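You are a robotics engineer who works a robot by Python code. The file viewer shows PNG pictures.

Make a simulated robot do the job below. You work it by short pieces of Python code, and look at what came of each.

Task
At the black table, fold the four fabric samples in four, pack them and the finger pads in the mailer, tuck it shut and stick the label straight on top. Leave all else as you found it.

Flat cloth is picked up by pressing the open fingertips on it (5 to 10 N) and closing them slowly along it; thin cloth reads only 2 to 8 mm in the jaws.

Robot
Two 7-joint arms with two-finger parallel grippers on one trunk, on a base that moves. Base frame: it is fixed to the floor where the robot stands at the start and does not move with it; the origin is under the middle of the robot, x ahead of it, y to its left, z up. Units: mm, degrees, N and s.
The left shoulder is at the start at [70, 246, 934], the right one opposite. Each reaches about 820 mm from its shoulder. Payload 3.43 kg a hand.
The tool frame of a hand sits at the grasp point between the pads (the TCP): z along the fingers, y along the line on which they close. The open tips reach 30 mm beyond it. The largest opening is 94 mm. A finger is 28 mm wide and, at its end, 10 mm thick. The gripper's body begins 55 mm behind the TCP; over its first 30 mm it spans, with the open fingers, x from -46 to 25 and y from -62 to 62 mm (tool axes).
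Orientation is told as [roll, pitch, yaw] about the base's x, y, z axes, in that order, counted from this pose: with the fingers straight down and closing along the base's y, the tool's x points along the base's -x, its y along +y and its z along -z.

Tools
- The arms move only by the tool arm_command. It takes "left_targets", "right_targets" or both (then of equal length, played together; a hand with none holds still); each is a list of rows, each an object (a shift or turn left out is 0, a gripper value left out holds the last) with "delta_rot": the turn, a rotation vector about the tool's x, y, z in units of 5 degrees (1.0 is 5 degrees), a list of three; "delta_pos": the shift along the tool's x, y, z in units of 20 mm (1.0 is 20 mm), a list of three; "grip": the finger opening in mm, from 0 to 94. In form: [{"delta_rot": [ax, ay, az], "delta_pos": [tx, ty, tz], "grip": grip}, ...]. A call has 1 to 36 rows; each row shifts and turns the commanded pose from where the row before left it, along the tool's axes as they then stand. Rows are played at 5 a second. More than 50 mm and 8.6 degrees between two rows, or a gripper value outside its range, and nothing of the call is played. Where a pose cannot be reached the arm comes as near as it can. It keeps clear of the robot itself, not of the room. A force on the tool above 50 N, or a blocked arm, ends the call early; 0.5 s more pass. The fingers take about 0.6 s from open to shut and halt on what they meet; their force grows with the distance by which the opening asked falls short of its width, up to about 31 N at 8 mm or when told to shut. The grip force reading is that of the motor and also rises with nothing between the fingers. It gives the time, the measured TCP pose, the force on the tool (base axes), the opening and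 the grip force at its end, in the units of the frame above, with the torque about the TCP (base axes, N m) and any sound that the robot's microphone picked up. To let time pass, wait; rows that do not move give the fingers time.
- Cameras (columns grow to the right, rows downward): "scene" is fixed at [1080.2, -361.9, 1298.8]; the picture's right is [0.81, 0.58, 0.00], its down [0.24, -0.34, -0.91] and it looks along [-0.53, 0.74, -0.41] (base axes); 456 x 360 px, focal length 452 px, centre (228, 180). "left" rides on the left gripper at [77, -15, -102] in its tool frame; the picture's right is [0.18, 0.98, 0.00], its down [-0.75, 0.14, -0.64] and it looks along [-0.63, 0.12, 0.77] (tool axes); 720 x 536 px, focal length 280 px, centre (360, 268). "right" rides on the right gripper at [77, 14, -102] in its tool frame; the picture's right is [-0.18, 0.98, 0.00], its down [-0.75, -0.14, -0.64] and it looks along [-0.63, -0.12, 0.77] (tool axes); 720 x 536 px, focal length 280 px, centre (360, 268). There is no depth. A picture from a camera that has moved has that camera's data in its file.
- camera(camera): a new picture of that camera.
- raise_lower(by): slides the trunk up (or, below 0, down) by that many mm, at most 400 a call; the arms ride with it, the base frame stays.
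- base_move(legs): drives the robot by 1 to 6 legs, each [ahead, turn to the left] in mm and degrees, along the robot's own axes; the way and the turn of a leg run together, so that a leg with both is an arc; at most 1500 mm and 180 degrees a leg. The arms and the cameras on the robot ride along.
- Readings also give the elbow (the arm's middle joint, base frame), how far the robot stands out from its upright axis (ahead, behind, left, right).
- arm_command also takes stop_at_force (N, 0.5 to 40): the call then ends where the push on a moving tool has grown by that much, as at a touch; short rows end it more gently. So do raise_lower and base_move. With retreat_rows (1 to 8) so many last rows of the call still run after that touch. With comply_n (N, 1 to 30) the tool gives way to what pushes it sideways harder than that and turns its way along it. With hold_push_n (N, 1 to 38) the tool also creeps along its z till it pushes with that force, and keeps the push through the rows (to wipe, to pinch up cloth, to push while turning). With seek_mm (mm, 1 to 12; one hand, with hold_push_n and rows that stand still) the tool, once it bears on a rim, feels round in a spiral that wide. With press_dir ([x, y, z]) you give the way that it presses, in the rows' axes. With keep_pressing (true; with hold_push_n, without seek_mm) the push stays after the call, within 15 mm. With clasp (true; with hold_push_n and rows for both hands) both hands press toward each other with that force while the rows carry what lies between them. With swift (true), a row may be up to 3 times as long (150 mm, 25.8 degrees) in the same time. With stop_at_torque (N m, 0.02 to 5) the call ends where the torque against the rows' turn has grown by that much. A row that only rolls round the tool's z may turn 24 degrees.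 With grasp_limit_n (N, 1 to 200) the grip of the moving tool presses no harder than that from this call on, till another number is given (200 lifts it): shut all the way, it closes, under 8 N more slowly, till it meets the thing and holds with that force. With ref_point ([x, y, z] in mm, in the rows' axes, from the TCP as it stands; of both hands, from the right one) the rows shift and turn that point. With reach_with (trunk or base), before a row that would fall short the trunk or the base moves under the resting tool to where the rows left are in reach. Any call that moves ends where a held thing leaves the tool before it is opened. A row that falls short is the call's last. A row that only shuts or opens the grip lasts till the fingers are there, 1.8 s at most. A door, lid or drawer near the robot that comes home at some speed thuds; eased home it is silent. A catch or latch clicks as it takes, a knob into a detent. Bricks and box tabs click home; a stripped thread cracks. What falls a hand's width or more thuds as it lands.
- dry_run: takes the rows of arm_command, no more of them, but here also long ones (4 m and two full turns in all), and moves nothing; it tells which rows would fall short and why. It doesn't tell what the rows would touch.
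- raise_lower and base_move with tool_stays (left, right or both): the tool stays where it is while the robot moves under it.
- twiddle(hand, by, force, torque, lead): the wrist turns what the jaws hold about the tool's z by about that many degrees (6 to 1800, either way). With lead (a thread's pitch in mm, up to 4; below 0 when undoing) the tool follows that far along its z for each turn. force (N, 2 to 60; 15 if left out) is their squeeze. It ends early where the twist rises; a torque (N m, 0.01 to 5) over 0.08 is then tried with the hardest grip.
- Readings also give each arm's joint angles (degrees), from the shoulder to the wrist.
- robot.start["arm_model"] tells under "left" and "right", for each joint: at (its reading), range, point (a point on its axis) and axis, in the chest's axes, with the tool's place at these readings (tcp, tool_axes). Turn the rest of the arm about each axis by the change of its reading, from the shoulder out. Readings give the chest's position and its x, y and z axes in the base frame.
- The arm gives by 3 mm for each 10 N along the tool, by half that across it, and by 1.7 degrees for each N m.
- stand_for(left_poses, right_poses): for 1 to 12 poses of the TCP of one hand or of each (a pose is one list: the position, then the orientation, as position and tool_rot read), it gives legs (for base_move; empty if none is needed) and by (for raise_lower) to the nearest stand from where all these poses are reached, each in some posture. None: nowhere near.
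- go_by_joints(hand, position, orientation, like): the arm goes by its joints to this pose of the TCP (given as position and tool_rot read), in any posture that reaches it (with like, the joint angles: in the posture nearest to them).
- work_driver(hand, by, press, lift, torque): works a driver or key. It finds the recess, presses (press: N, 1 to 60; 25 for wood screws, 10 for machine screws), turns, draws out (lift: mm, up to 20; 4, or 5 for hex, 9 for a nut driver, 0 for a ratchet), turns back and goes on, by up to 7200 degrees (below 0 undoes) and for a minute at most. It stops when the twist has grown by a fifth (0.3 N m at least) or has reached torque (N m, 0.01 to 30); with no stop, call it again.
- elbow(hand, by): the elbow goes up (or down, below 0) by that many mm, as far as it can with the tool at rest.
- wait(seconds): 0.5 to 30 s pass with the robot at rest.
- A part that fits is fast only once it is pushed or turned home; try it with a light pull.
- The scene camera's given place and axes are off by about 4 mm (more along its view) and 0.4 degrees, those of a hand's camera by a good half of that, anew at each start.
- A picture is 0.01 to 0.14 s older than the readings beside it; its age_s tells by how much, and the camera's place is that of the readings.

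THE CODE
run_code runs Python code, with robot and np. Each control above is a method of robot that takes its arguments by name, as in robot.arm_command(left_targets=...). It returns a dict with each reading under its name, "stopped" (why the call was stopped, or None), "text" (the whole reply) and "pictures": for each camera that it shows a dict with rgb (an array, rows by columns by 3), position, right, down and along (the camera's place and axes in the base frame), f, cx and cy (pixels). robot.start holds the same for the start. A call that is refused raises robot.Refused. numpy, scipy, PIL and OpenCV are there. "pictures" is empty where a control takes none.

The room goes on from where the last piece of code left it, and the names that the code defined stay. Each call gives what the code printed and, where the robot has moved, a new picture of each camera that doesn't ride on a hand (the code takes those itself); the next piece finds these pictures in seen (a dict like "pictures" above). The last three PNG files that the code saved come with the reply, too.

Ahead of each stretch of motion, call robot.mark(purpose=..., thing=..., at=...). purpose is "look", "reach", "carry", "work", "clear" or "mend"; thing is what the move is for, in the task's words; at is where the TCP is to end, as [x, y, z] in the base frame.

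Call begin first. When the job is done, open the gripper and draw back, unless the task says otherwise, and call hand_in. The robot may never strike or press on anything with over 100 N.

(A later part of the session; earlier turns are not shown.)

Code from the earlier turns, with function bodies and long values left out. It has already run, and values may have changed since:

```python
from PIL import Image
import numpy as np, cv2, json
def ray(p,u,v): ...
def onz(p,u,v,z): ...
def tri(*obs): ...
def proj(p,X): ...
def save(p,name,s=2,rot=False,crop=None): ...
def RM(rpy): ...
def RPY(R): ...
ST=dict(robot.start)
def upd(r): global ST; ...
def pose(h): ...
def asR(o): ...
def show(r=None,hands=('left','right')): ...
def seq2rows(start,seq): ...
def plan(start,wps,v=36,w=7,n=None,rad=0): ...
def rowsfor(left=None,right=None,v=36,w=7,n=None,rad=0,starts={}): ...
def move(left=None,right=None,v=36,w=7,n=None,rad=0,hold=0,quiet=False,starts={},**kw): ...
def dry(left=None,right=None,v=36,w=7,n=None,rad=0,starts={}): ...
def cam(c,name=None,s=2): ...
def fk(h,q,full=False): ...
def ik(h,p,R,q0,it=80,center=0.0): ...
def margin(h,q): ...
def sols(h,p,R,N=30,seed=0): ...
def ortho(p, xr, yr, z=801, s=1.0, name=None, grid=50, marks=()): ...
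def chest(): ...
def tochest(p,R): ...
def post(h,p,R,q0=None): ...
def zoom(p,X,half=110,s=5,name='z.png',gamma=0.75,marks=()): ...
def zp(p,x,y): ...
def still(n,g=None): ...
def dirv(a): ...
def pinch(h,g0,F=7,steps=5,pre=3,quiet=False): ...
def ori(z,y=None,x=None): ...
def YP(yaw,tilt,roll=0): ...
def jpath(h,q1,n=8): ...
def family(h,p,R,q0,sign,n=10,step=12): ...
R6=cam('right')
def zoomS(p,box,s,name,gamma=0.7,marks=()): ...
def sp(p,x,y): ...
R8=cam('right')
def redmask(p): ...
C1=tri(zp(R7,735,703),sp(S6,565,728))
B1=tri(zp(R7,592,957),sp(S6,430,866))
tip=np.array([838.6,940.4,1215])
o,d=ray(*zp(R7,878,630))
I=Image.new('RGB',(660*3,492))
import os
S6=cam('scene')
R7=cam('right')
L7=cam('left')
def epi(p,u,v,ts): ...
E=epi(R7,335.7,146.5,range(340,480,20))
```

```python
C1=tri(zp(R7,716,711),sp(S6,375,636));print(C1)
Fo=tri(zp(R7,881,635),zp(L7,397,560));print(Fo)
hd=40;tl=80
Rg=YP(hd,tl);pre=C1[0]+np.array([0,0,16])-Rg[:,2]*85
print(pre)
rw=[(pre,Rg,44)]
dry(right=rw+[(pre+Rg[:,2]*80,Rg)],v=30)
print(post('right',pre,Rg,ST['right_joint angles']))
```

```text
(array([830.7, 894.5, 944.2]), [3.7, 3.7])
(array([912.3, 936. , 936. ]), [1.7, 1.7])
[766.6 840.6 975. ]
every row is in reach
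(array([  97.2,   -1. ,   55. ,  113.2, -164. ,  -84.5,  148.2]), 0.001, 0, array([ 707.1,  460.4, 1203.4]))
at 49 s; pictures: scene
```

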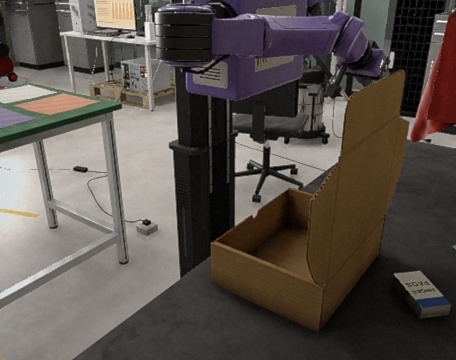

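```python
Rg=YP(40,68);pre=C1[0]+np.array([0,0,12])-Rg[:,2]*80
robot.mark(purpose='reach',thing='second corner of the red fabric sample',at=list(map(float,C1[0]+[0,0,14])))
dry(right=[(pre,Rg,44),(pre+Rg[:,2]*80,Rg)],v=30)
move(right=[(pre,Rg,44)],v=30)
R9=cam('right');L9=cam('left');zoom(R9,C1[0],170,4,'z1.png',0.55,marks=[C1[0]]);zoom(L9,[830,900,1000],150,4,'z3.png',0.8,marks=[C1[0]])
```

```text
every row is in reach
t 51.1 stopped: None base [349.3, 676.0, -0.1] chest [349.4, 679.1, 1183.0]
  right [773.6, 846.7, 986.6] [1.0, -67.9, 39.0] F [-0.5, 1.9, -1.0] T [-0.03, -0.17, -0.23] w 43.9 gf 0.1 J [64.1, 12.0, 87.2, 113.5, -158.9, -76.3, 97.4] el [678.0, 400.0, 1056.0]
  >> right joints allow a turn about the tool's z of: [90.0, -170.0]
at 53 s; pictures: scene, z1.png, z3.png
```

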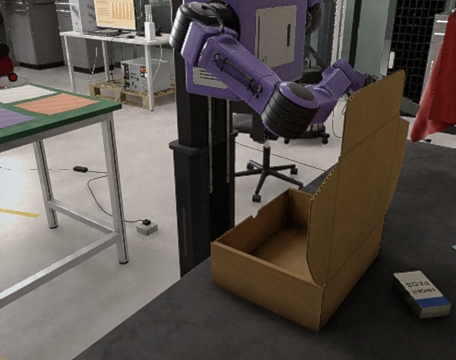

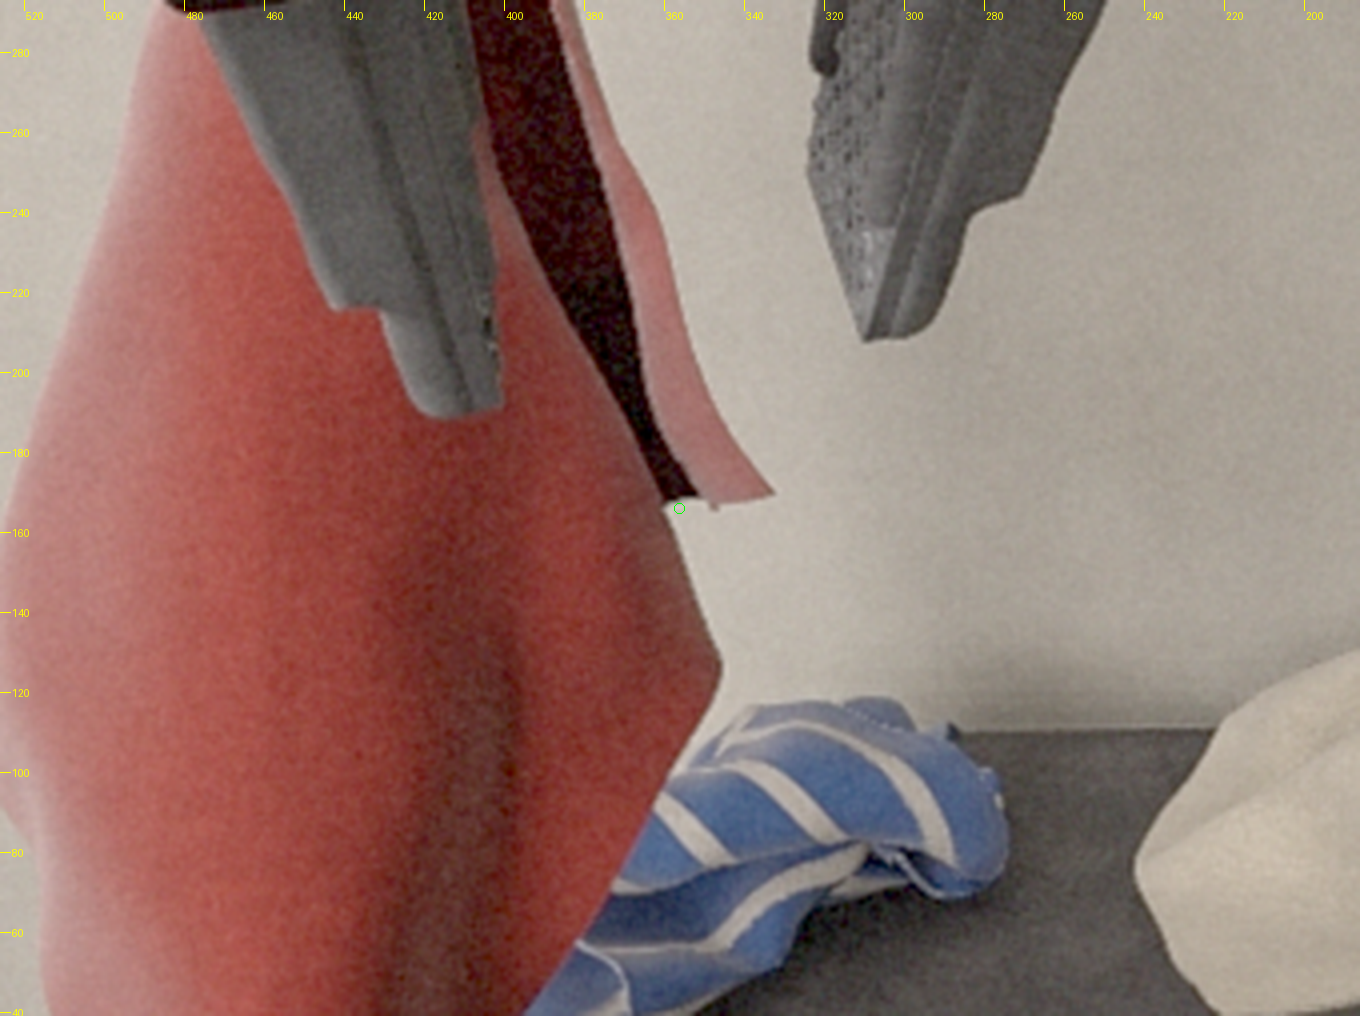

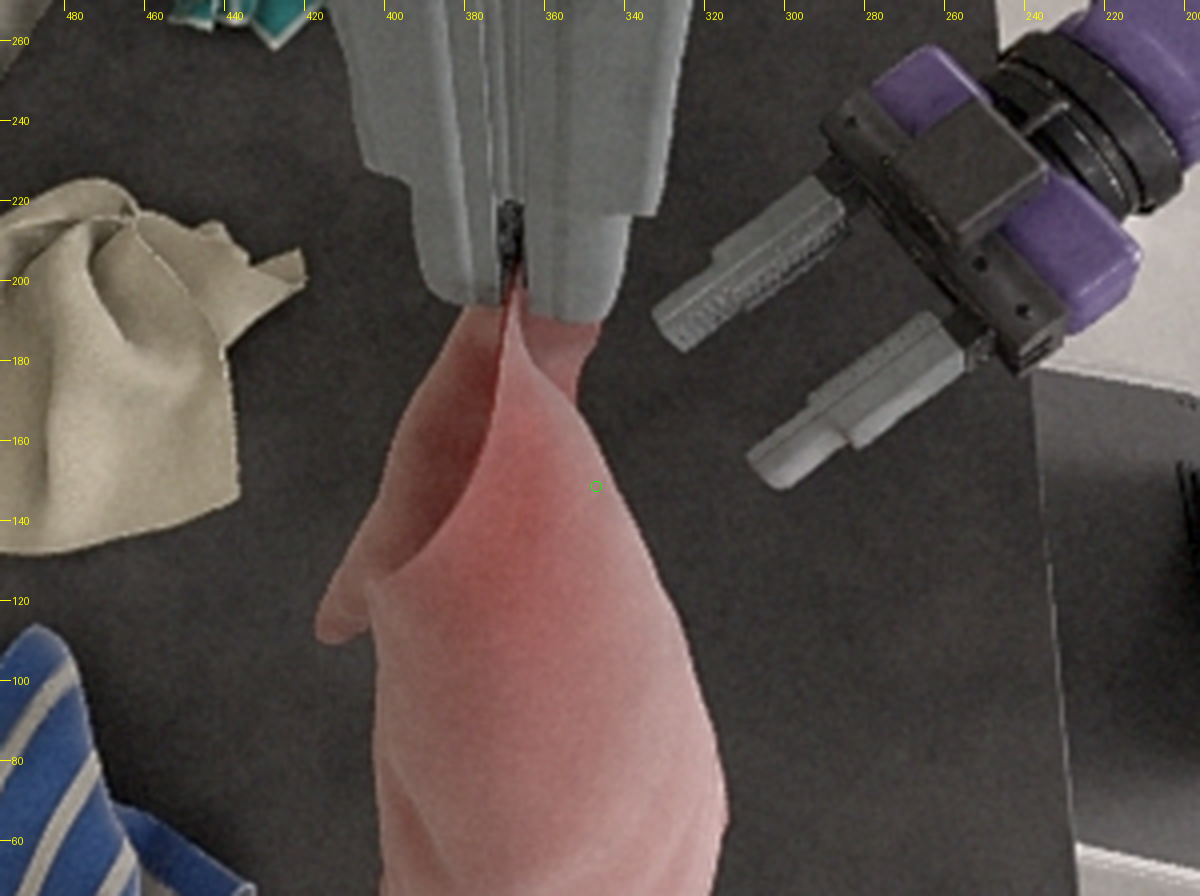

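```python
R9=cam('right');L9=cam('left');S9=cam('scene');R10=cam('right')
zoom(R9,C1[0],120,5,'z1.png',0.55,marks=[C1[0]]);zoom(L9,[830,900,1000],100,5,'z3.png',0.8,marks=[C1[0]]);zoomS(S9,(380,40,456,170),8,'z2.png',marks=[C1[0]])
print(np.abs(redmask(R9).astype(int)-redmask(R10)).sum())
```

```text
441
at 53 s; pictures: z1.png, z3.png, z2.png
```

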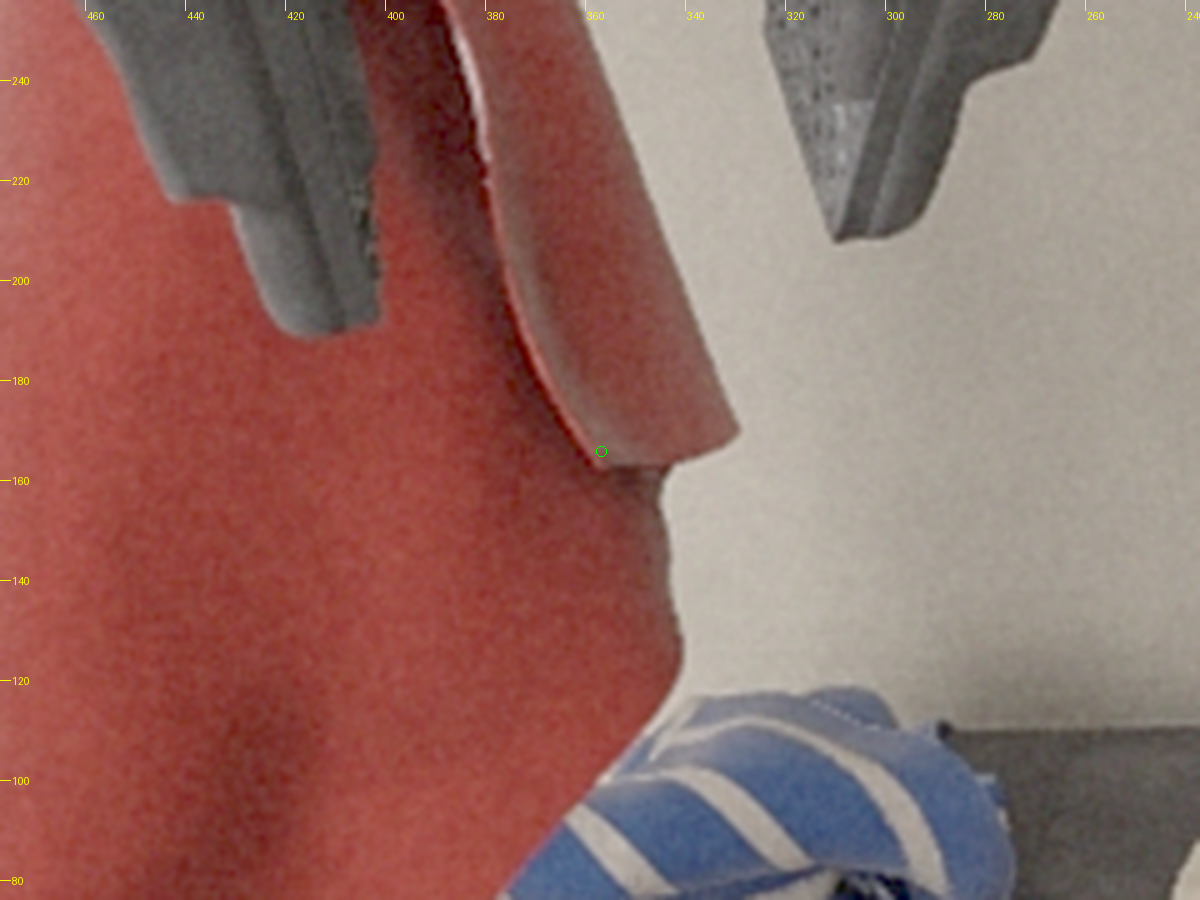

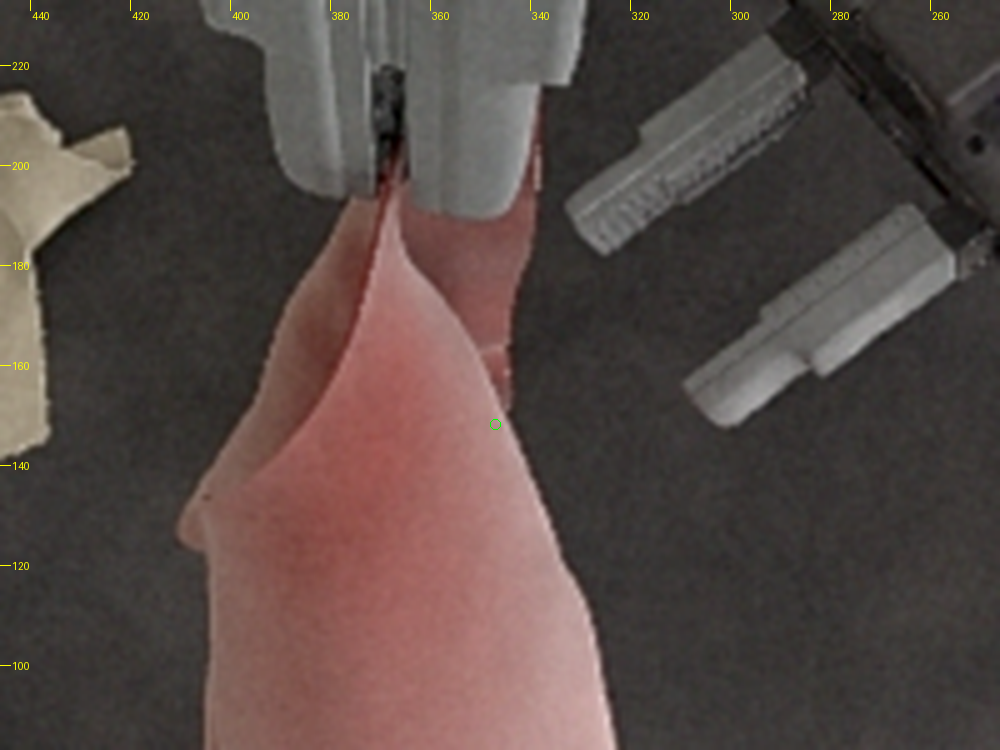

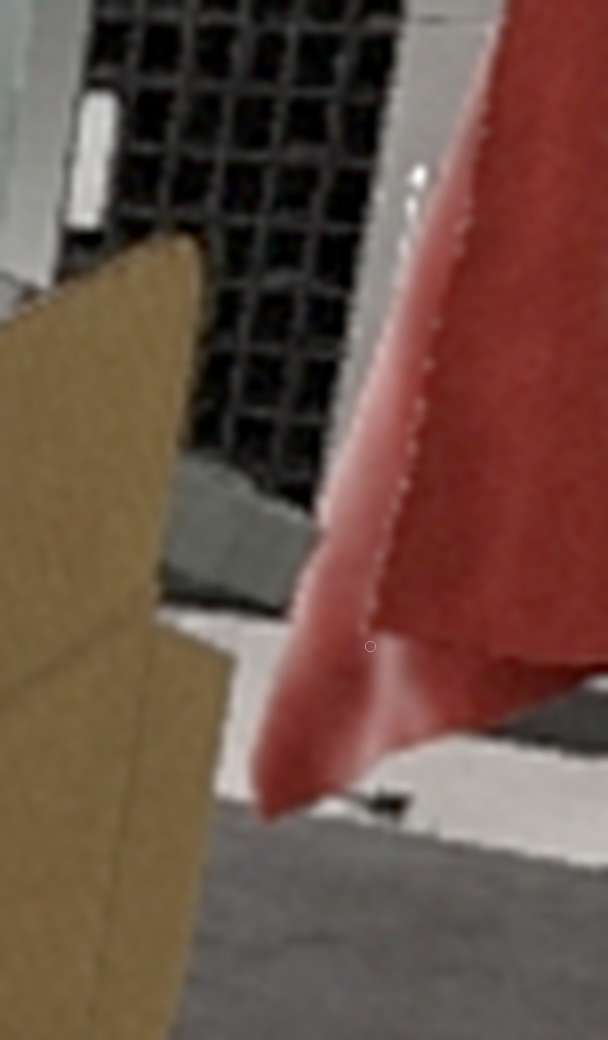

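```python
Cc=tri(zp(R9,601,468),(R7,335.7,146.5),sp(S9,368,632));print(Cc)
Cc=np.array([829,893,942.])
Rg=YP(39,68);g=Cc+21*dirv(37)+[0,0,12]-30*Rg[:,2];print(g)
robot.mark(purpose='reach',thing='second corner of the red fabric sample',at=list(map(float,g)))
move(right=[(g,Rg)],v=14)
R11=cam('right');zoom(R11,Cc,120,5,'z1.png',0.55,marks=[Cc])
L11=cam('left');zoom(L11,[830,900,1000],100,5,'z3.png',0.8)
```

```text
(array([829. , 894. , 944.1]), [1.8, 2.9, 4.7])
[824.2 888.1 965.2]
t 54.4 stopped: None base [349.3, 676.0, -0.1] chest [349.7, 679.6, 1183.6]
  right [824.5, 888.7, 965.3] [-0.8, -67.8, 40.1] F [-1.1, 2.1, -1.8] T [0.0, -0.27, -0.31] w 43.9 gf 0.2 J [65.2, 3.7, 86.8, 96.4, -161.5, -66.2, 94.5] el [681.0, 442.0, 1060.0]
  >> right joints allow a turn about the tool's z of: [80.0, -150.0]
at 56 s; pictures: scene, z1.png, z3.png
```

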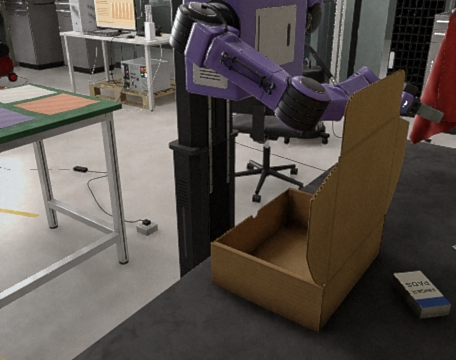

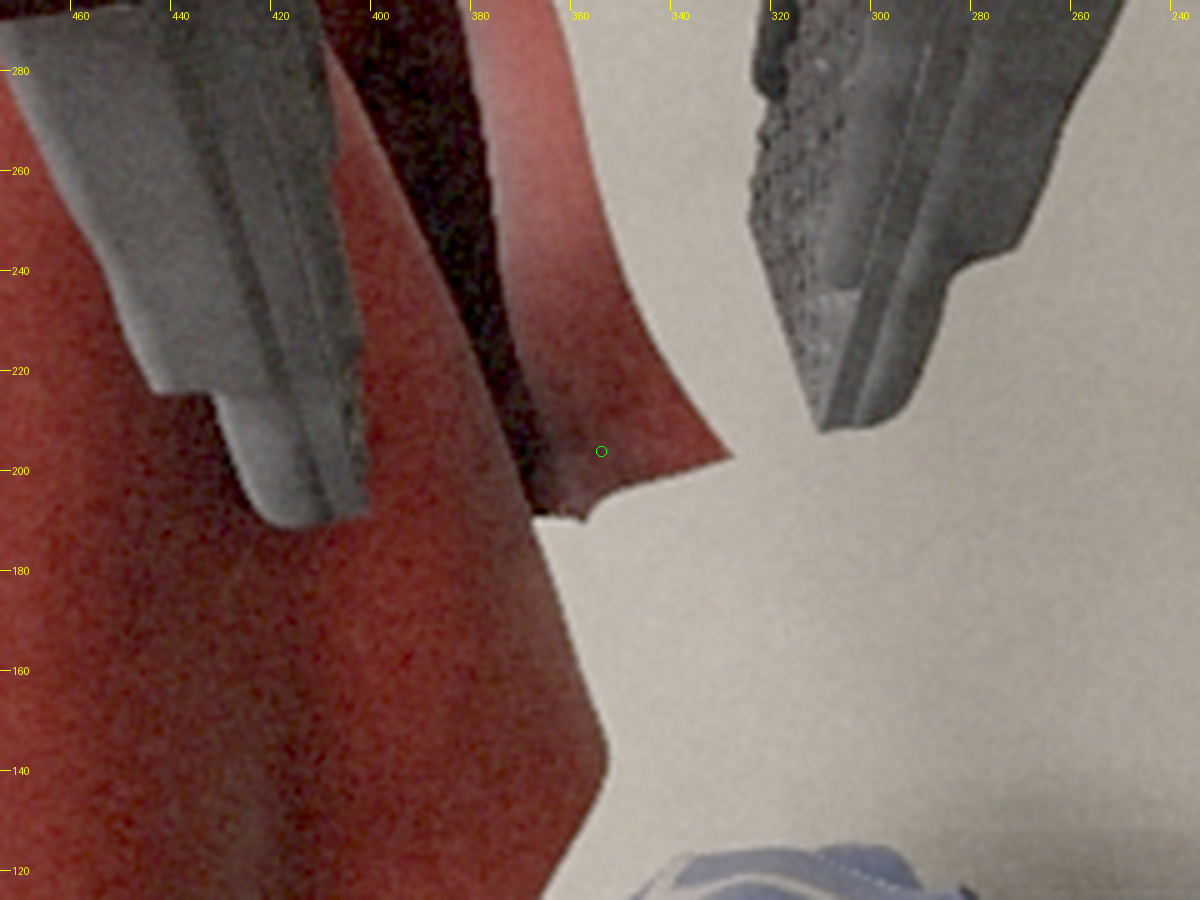

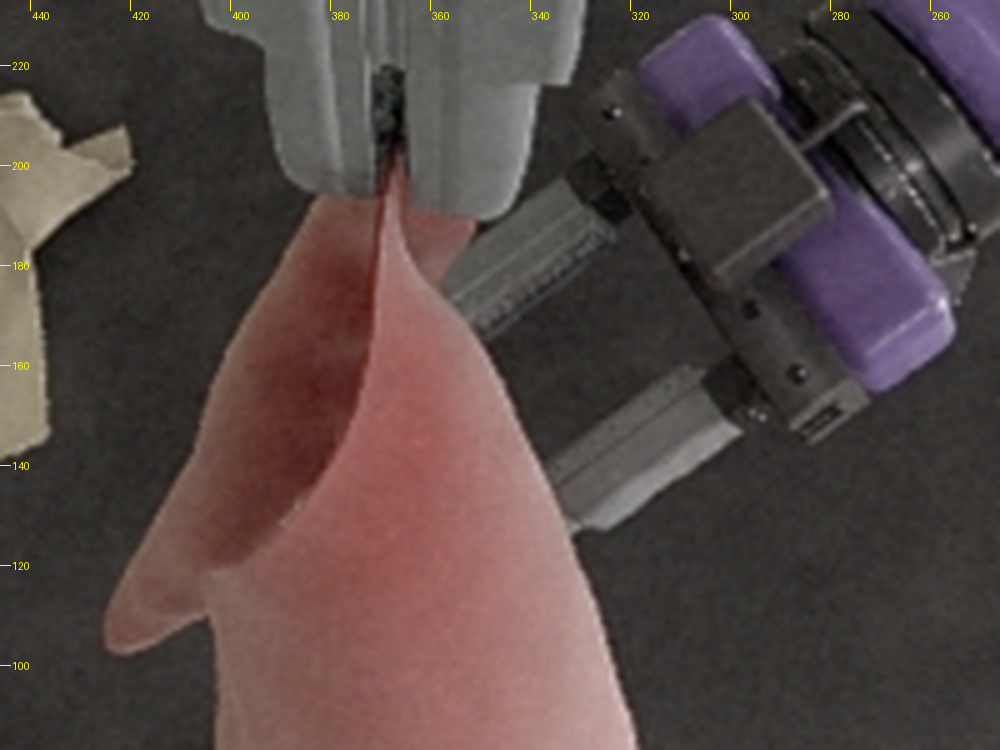

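```python
R11=cam('right');zoom(R11,Cc,120,5,'z1.png',0.55,marks=[Cc])
L11=cam('left');zoom(L11,[830,900,1000],100,5,'z3.png',0.8)
S9=cam('scene');zoomS(S9,(380,40,456,170),8,'z2.png',marks=[Cc])
```

```text
at 57 s; pictures: z1.png, z3.png, z2.png
```

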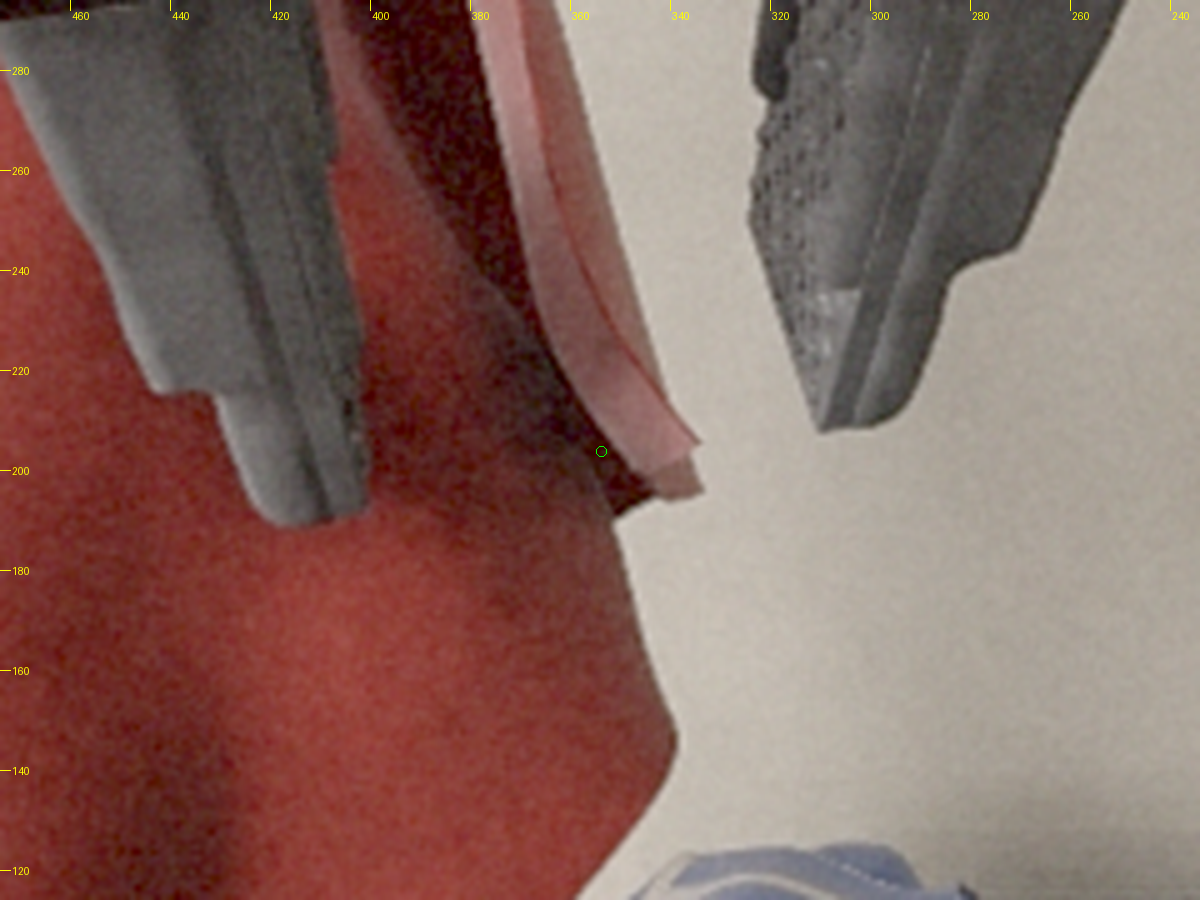

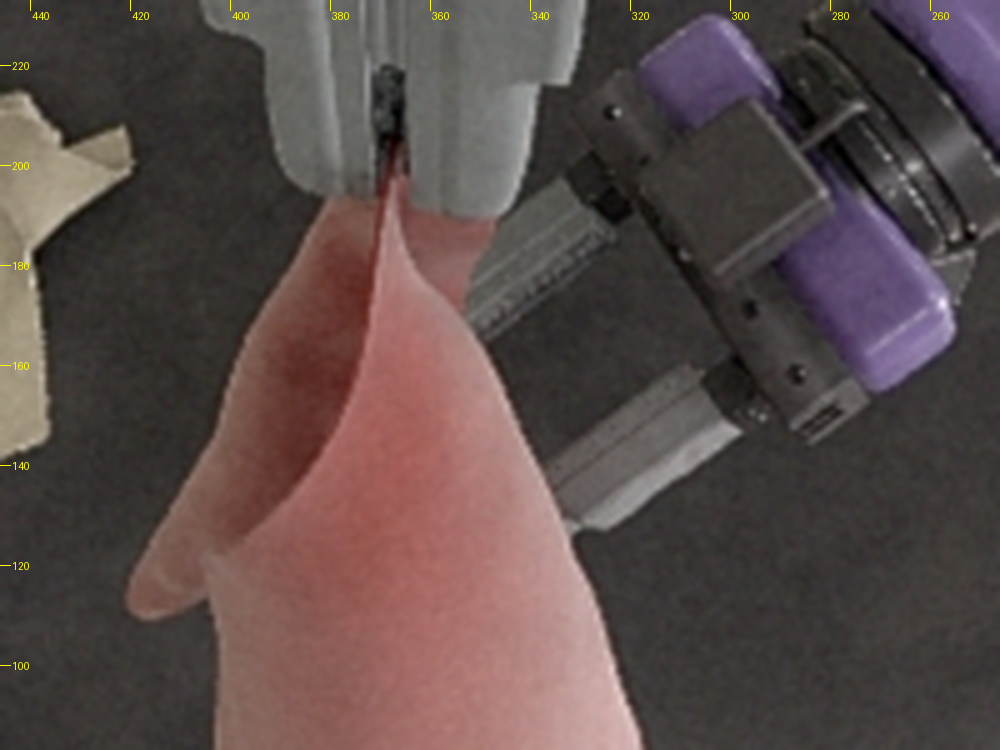

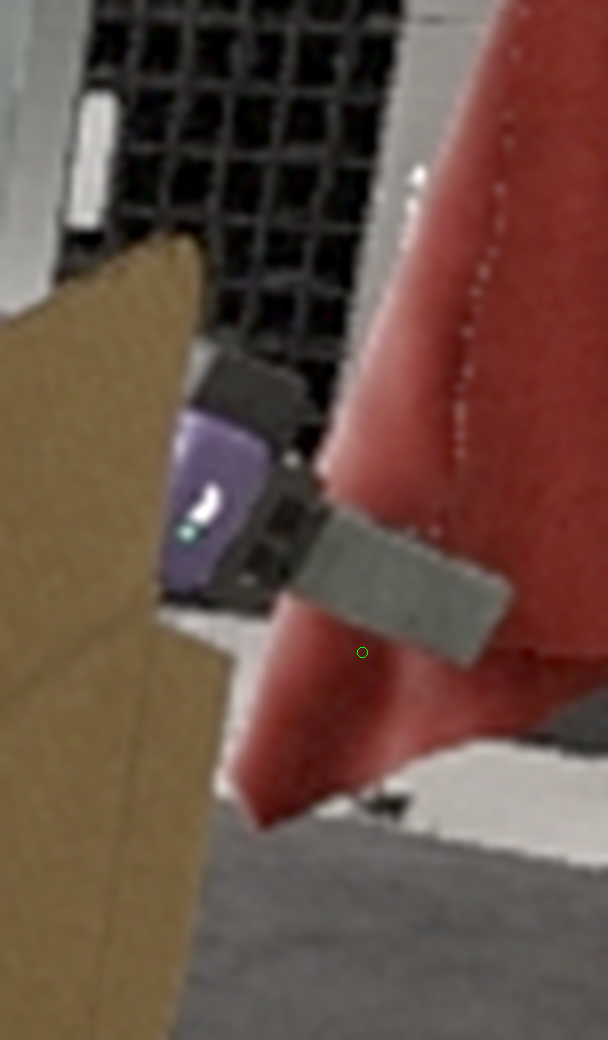

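```python
robot.mark(purpose='work',thing='pinch the second corner of the red fabric sample',at=list(map(float,g)))
r=upd(robot.arm_command(right_targets=[dict(delta_pos=[0,0,0],grip=0)]));show(r,['right'])
R11=cam('right');zoom(R11,Cc,120,5,'z1.png',0.55,marks=[Cc])
```

```text
t 57.2 stopped: None base [349.3, 676.0, -0.1] chest [349.5, 679.4, 1183.6]
  right [824.4, 888.6, 965.3] [-0.8, -67.8, 39.9] F [-0.6, 1.3, -1.5] T [0.01, -0.21, -0.19] w 1.7 gf 31.3 J [65.1, 3.6, 86.8, 96.3, -161.5, -66.3, 94.6] el [681.0, 442.0, 1060.0]
  >> right joints allow a turn about the tool's z of: [80.0, -150.0]
at 58 s; pictures: scene, z1.png
```

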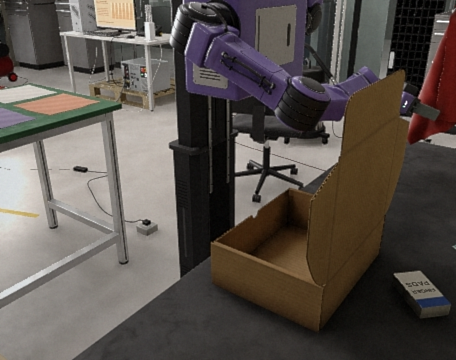

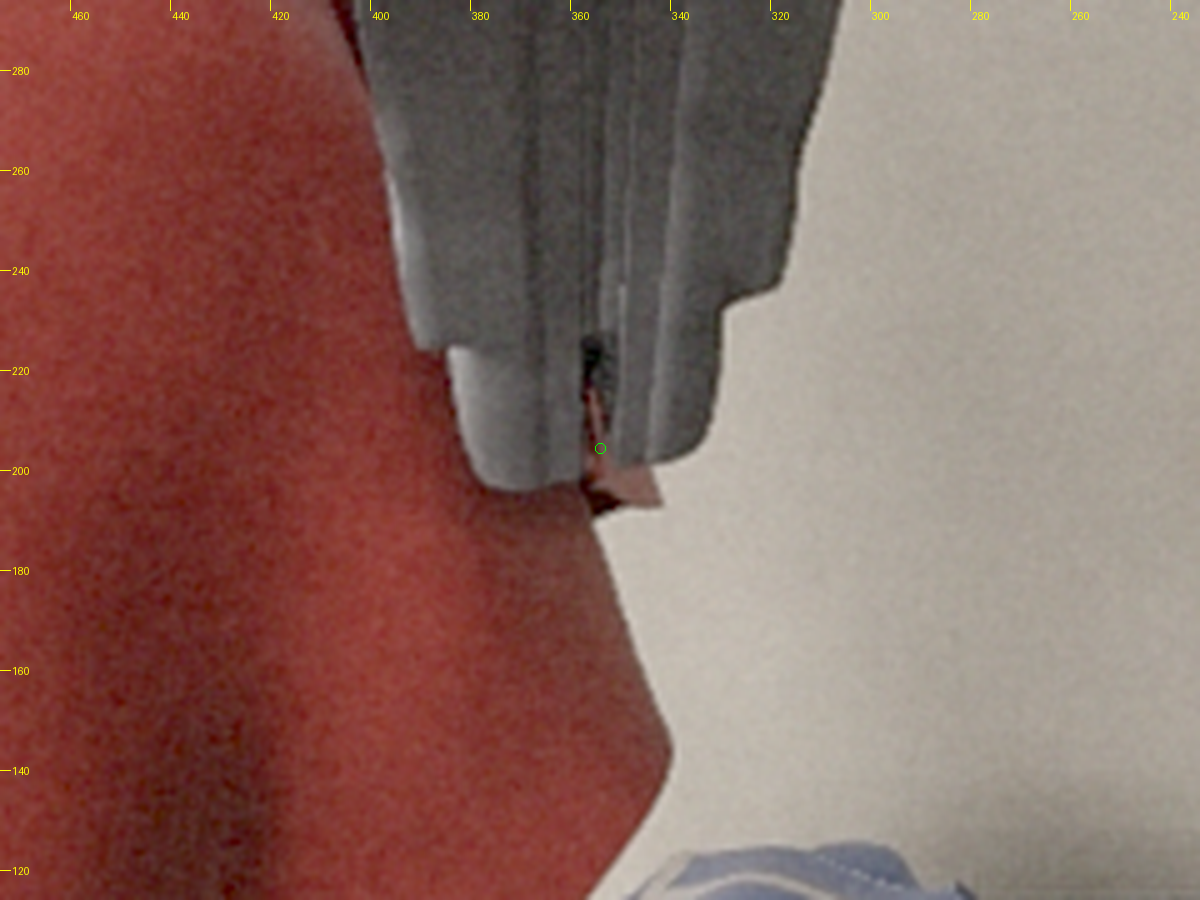

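```python
def tipw(t,R,g=None): 
    R=asR(R);return (np.array(t,float)-30*R[:,2],R,g)
def tipof(h):
    p,R=pose(h);return p+30*R[:,2]
YC=790
RL=YP(-90,20);RR=YP(90,0)
lw=[tipw([860,935,1190],YP(-90,10)),tipw([890,YC+127,1125],RL)]
rw=[tipw([850,775,1080],YP(65,35)),tipw([890,YC-127,1115],RR)]
dry(left=lw,right=rw,v=22,w=6,rad=40)
a=plan(pose('left'),lw,22,6,16,40);b=plan(pose('right'),rw,22,6,16,40)
print([round(np.linalg.norm((x[0]+30*x[1][:,2])-(y[0]+30*y[1][:,2]))) for x,y in zip(a,b)])
```

```text
every row is in reach
[247, 232, 218, 205, 194, 185, 180, 179, 181, 188, 196, 206, 216, 228, 241, 254]
at 58 s; pictures: scene
```

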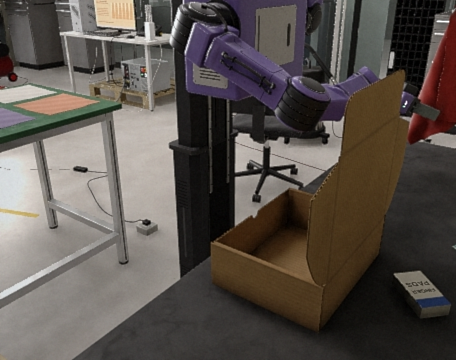

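```python
robot.mark(purpose='work',thing='spread the red fabric sample between both hands',at=[890,YC-127,1145])
move(left=lw,right=rw,n=16,rad=40,hold=2)
def both(gam=0.7,s=2):
    global Lp,Rp
    Lp=cam('left');Rp=cam('right')
    for p,n in((Lp,'l.png'),(Rp,'r.png')):
        a=(255*(p['rgb'][:340]/255.)**gam).astype(np.uint8)
        im=Image.fromarray(a);im=im.resize((720*s,340*s),Image.LANCZOS).rotate(180);im.save(n);p['zb']=((0,0,720,340),s)
both()
```

```text
t 61.6 stopped: None base [349.3, 676.0, -0.1] chest [349.4, 679.4, 1183.8]
  left [890.1, 927.0, 1153.2] [-0.1, -20.4, -90.0] F [0.9, -0.8, 0.9] T [0.14, 0.08, -0.03] w 1.7 gf 31.3 J [153.7, 0.2, -11.0, 86.3, 51.4, -87.1, -83.2] el [575.0, 931.0, 1430.0]
  right [888.2, 661.7, 1144.4] [-0.3, -0.5, 90.0] F [-0.1, 0.4, -0.5] T [-0.05, -0.01, -0.03] w 1.7 gf 31.2 J [108.8, 13.3, 88.6, 71.2, -31.8, -121.2, 10.2] el [691.0, 393.0, 1276.0]
  >> left joints allow a turn about the tool's z of: [150.0, -240.0]
  >> right joints allow a turn about the tool's z of: [210.0, -210.0]
at 63 s; pictures: scene, l.png, r.png
```

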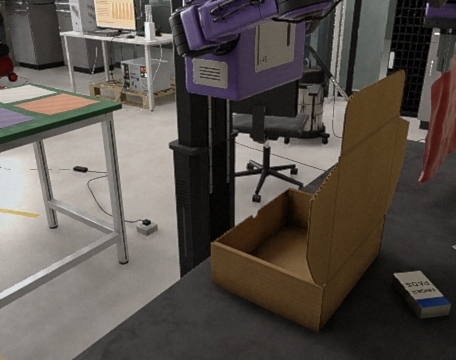

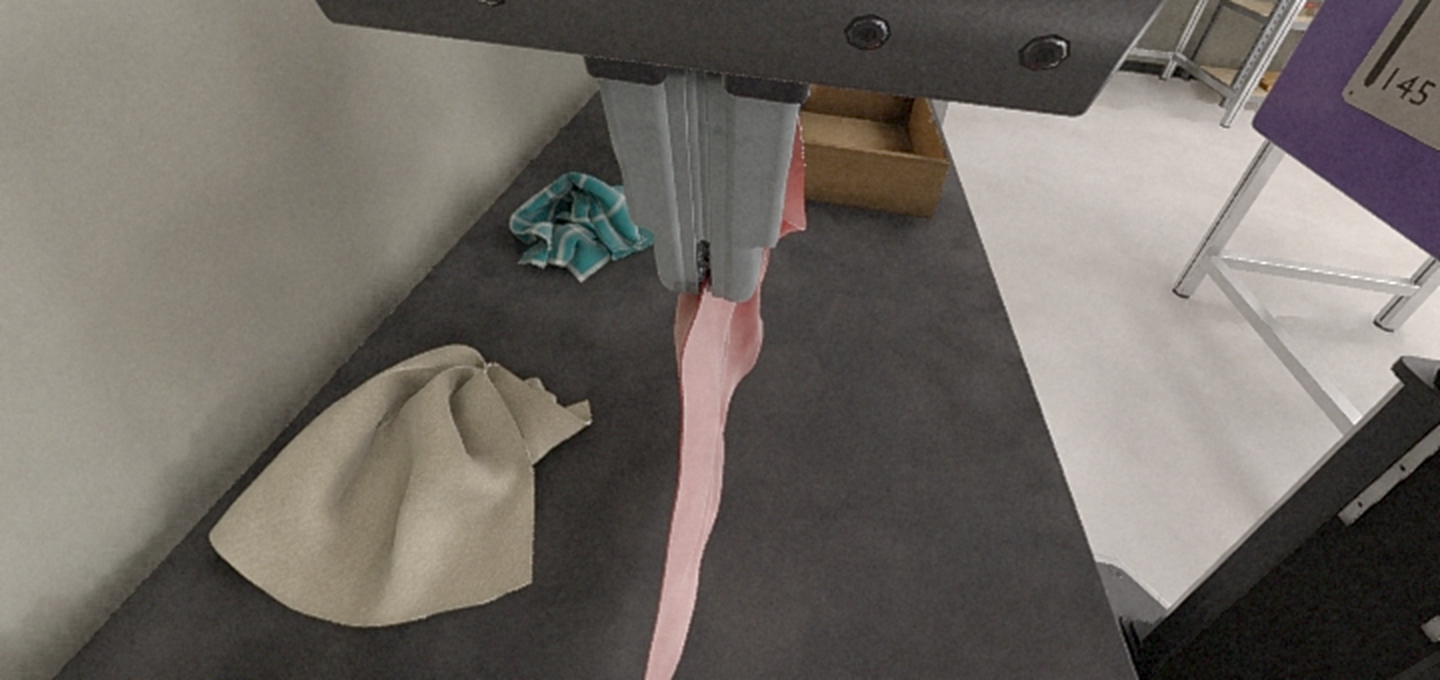

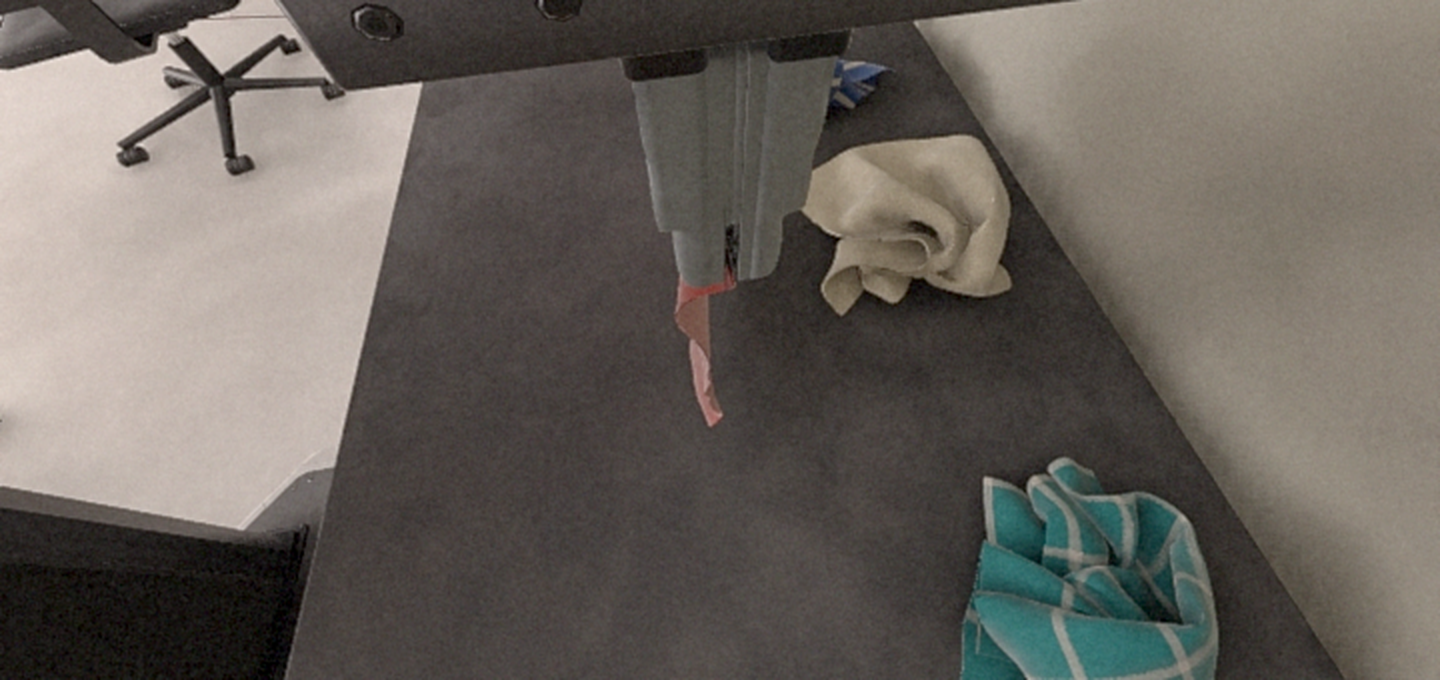

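```python
S9=cam('scene');both()
zoomS(S9,(380,0,456,200),5,'z2.png')
```

```text
at 63 s; pictures: l.png, r.png, z2.png
```

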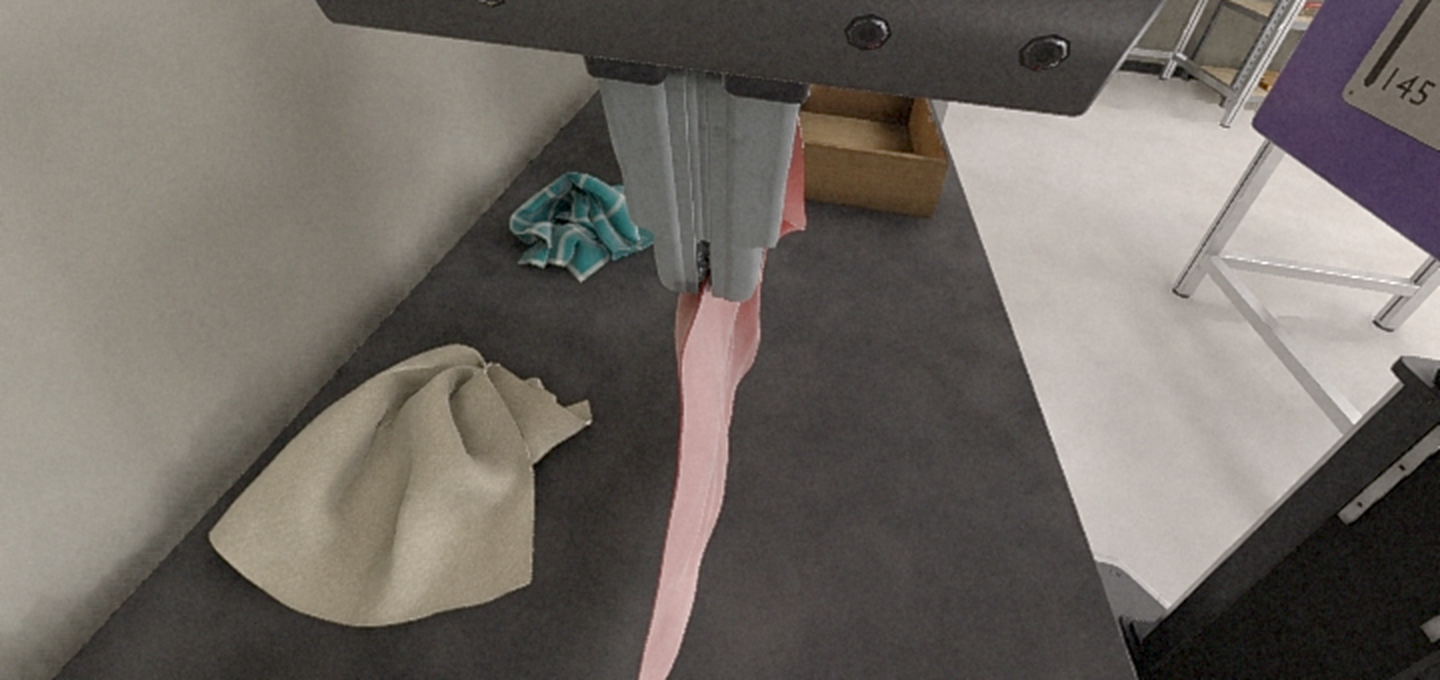

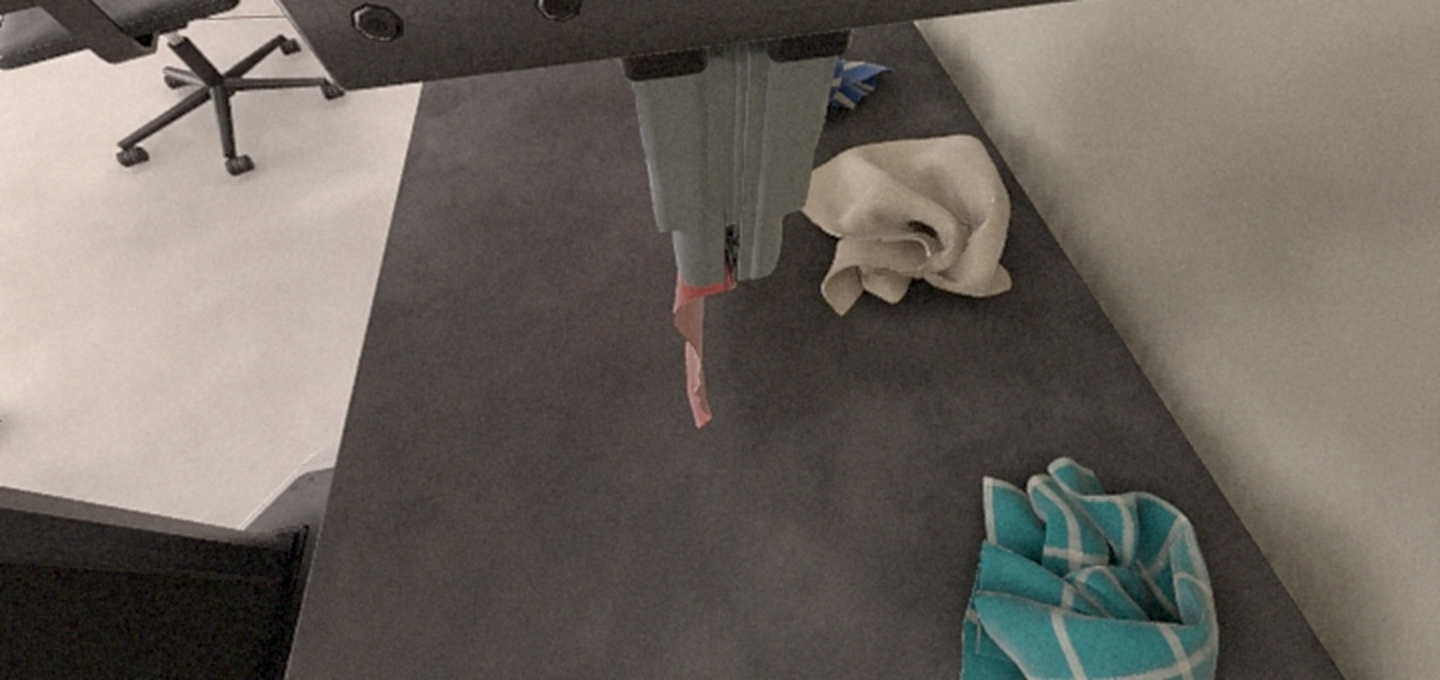

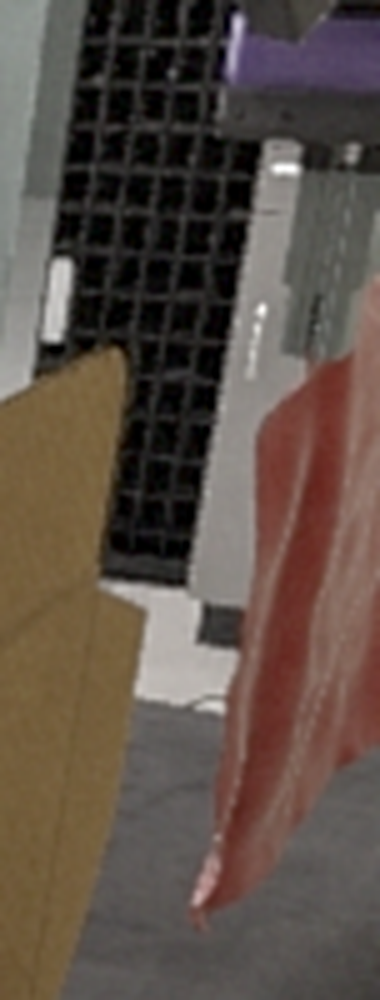

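```python
print(tri(zp(Rp,700,428),sp(S9,200,928)))
print('sag',tri(zp(Lp,805,229),sp(S9,258,432)))
print(tipof('left'),tipof('right'))
ZT=798
def sheet(pts,w,yc,RL=RL,RR=RR,dzl=4):
    return [tipw([x,yc+w/2,ZT+h+dzl],RL) for x,h in pts],[tipw([x,yc-w/2,ZT+h],RR) for x,h in pts]
lw,rw=sheet([(950,300),(945,262),(840,165),(720,75)],266,YC)
dry(left=lw,right=rw,v=20,rad=25)
```

```text
(array([883.2, 680.8, 848.9]), [2.7, 2.7])
sag (array([ 853.5,  808.3, 1052.3]), [8.4, 8.4])
[ 890.   916.5 1125.1] [ 888.4  662.  1114.4]
every row is in reach
at 63 s; pictures: scene
```

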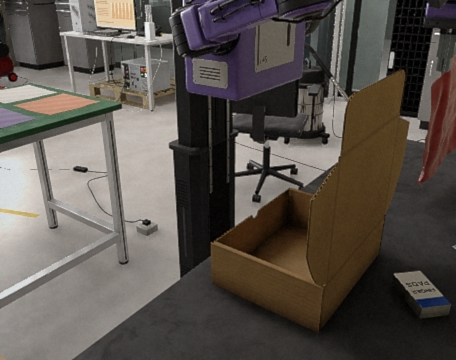

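```python
lw,rw=sheet([(950,295),(940,258),(830,175),(690,70)],266,YC)
dry(left=lw,right=rw,v=20,rad=25)
robot.mark(purpose='work',thing='lay the red fabric sample flat',at=list(map(float,rw[-1][0])))
move(left=lw,right=rw,v=20,rad=25)
both()
```

```text
every row is in reach
t 67.9 stopped: None base [349.3, 676.0, -0.1] chest [349.6, 679.1, 1186.2]
  left [689.3, 932.5, 900.0] [0.2, -20.0, -90.0] F [1.0, -3.0, 1.3] T [0.03, 0.1, -0.04] w 1.7 gf 30.9 J [146.4, 14.6, -11.4, 134.8, 48.7, -23.4, -142.7] el [599.0, 1003.0, 1402.0]
  right [689.5, 656.2, 898.4] [0.0, -0.1, 89.7] F [0.4, 2.7, 0.2] T [0.01, 0.04, -0.02] w 1.7 gf 30.7 J [87.0, 26.2, 75.5, 120.2, -72.7, -92.9, 33.1] el [689.0, 329.0, 1165.0]
  >> left joints allow a turn about the tool's z of: [140.0, -330.0]
  >> right joints allow a turn about the tool's z of: [190.0, -210.0]
at 68 s; pictures: scene, l.png, r.png
```

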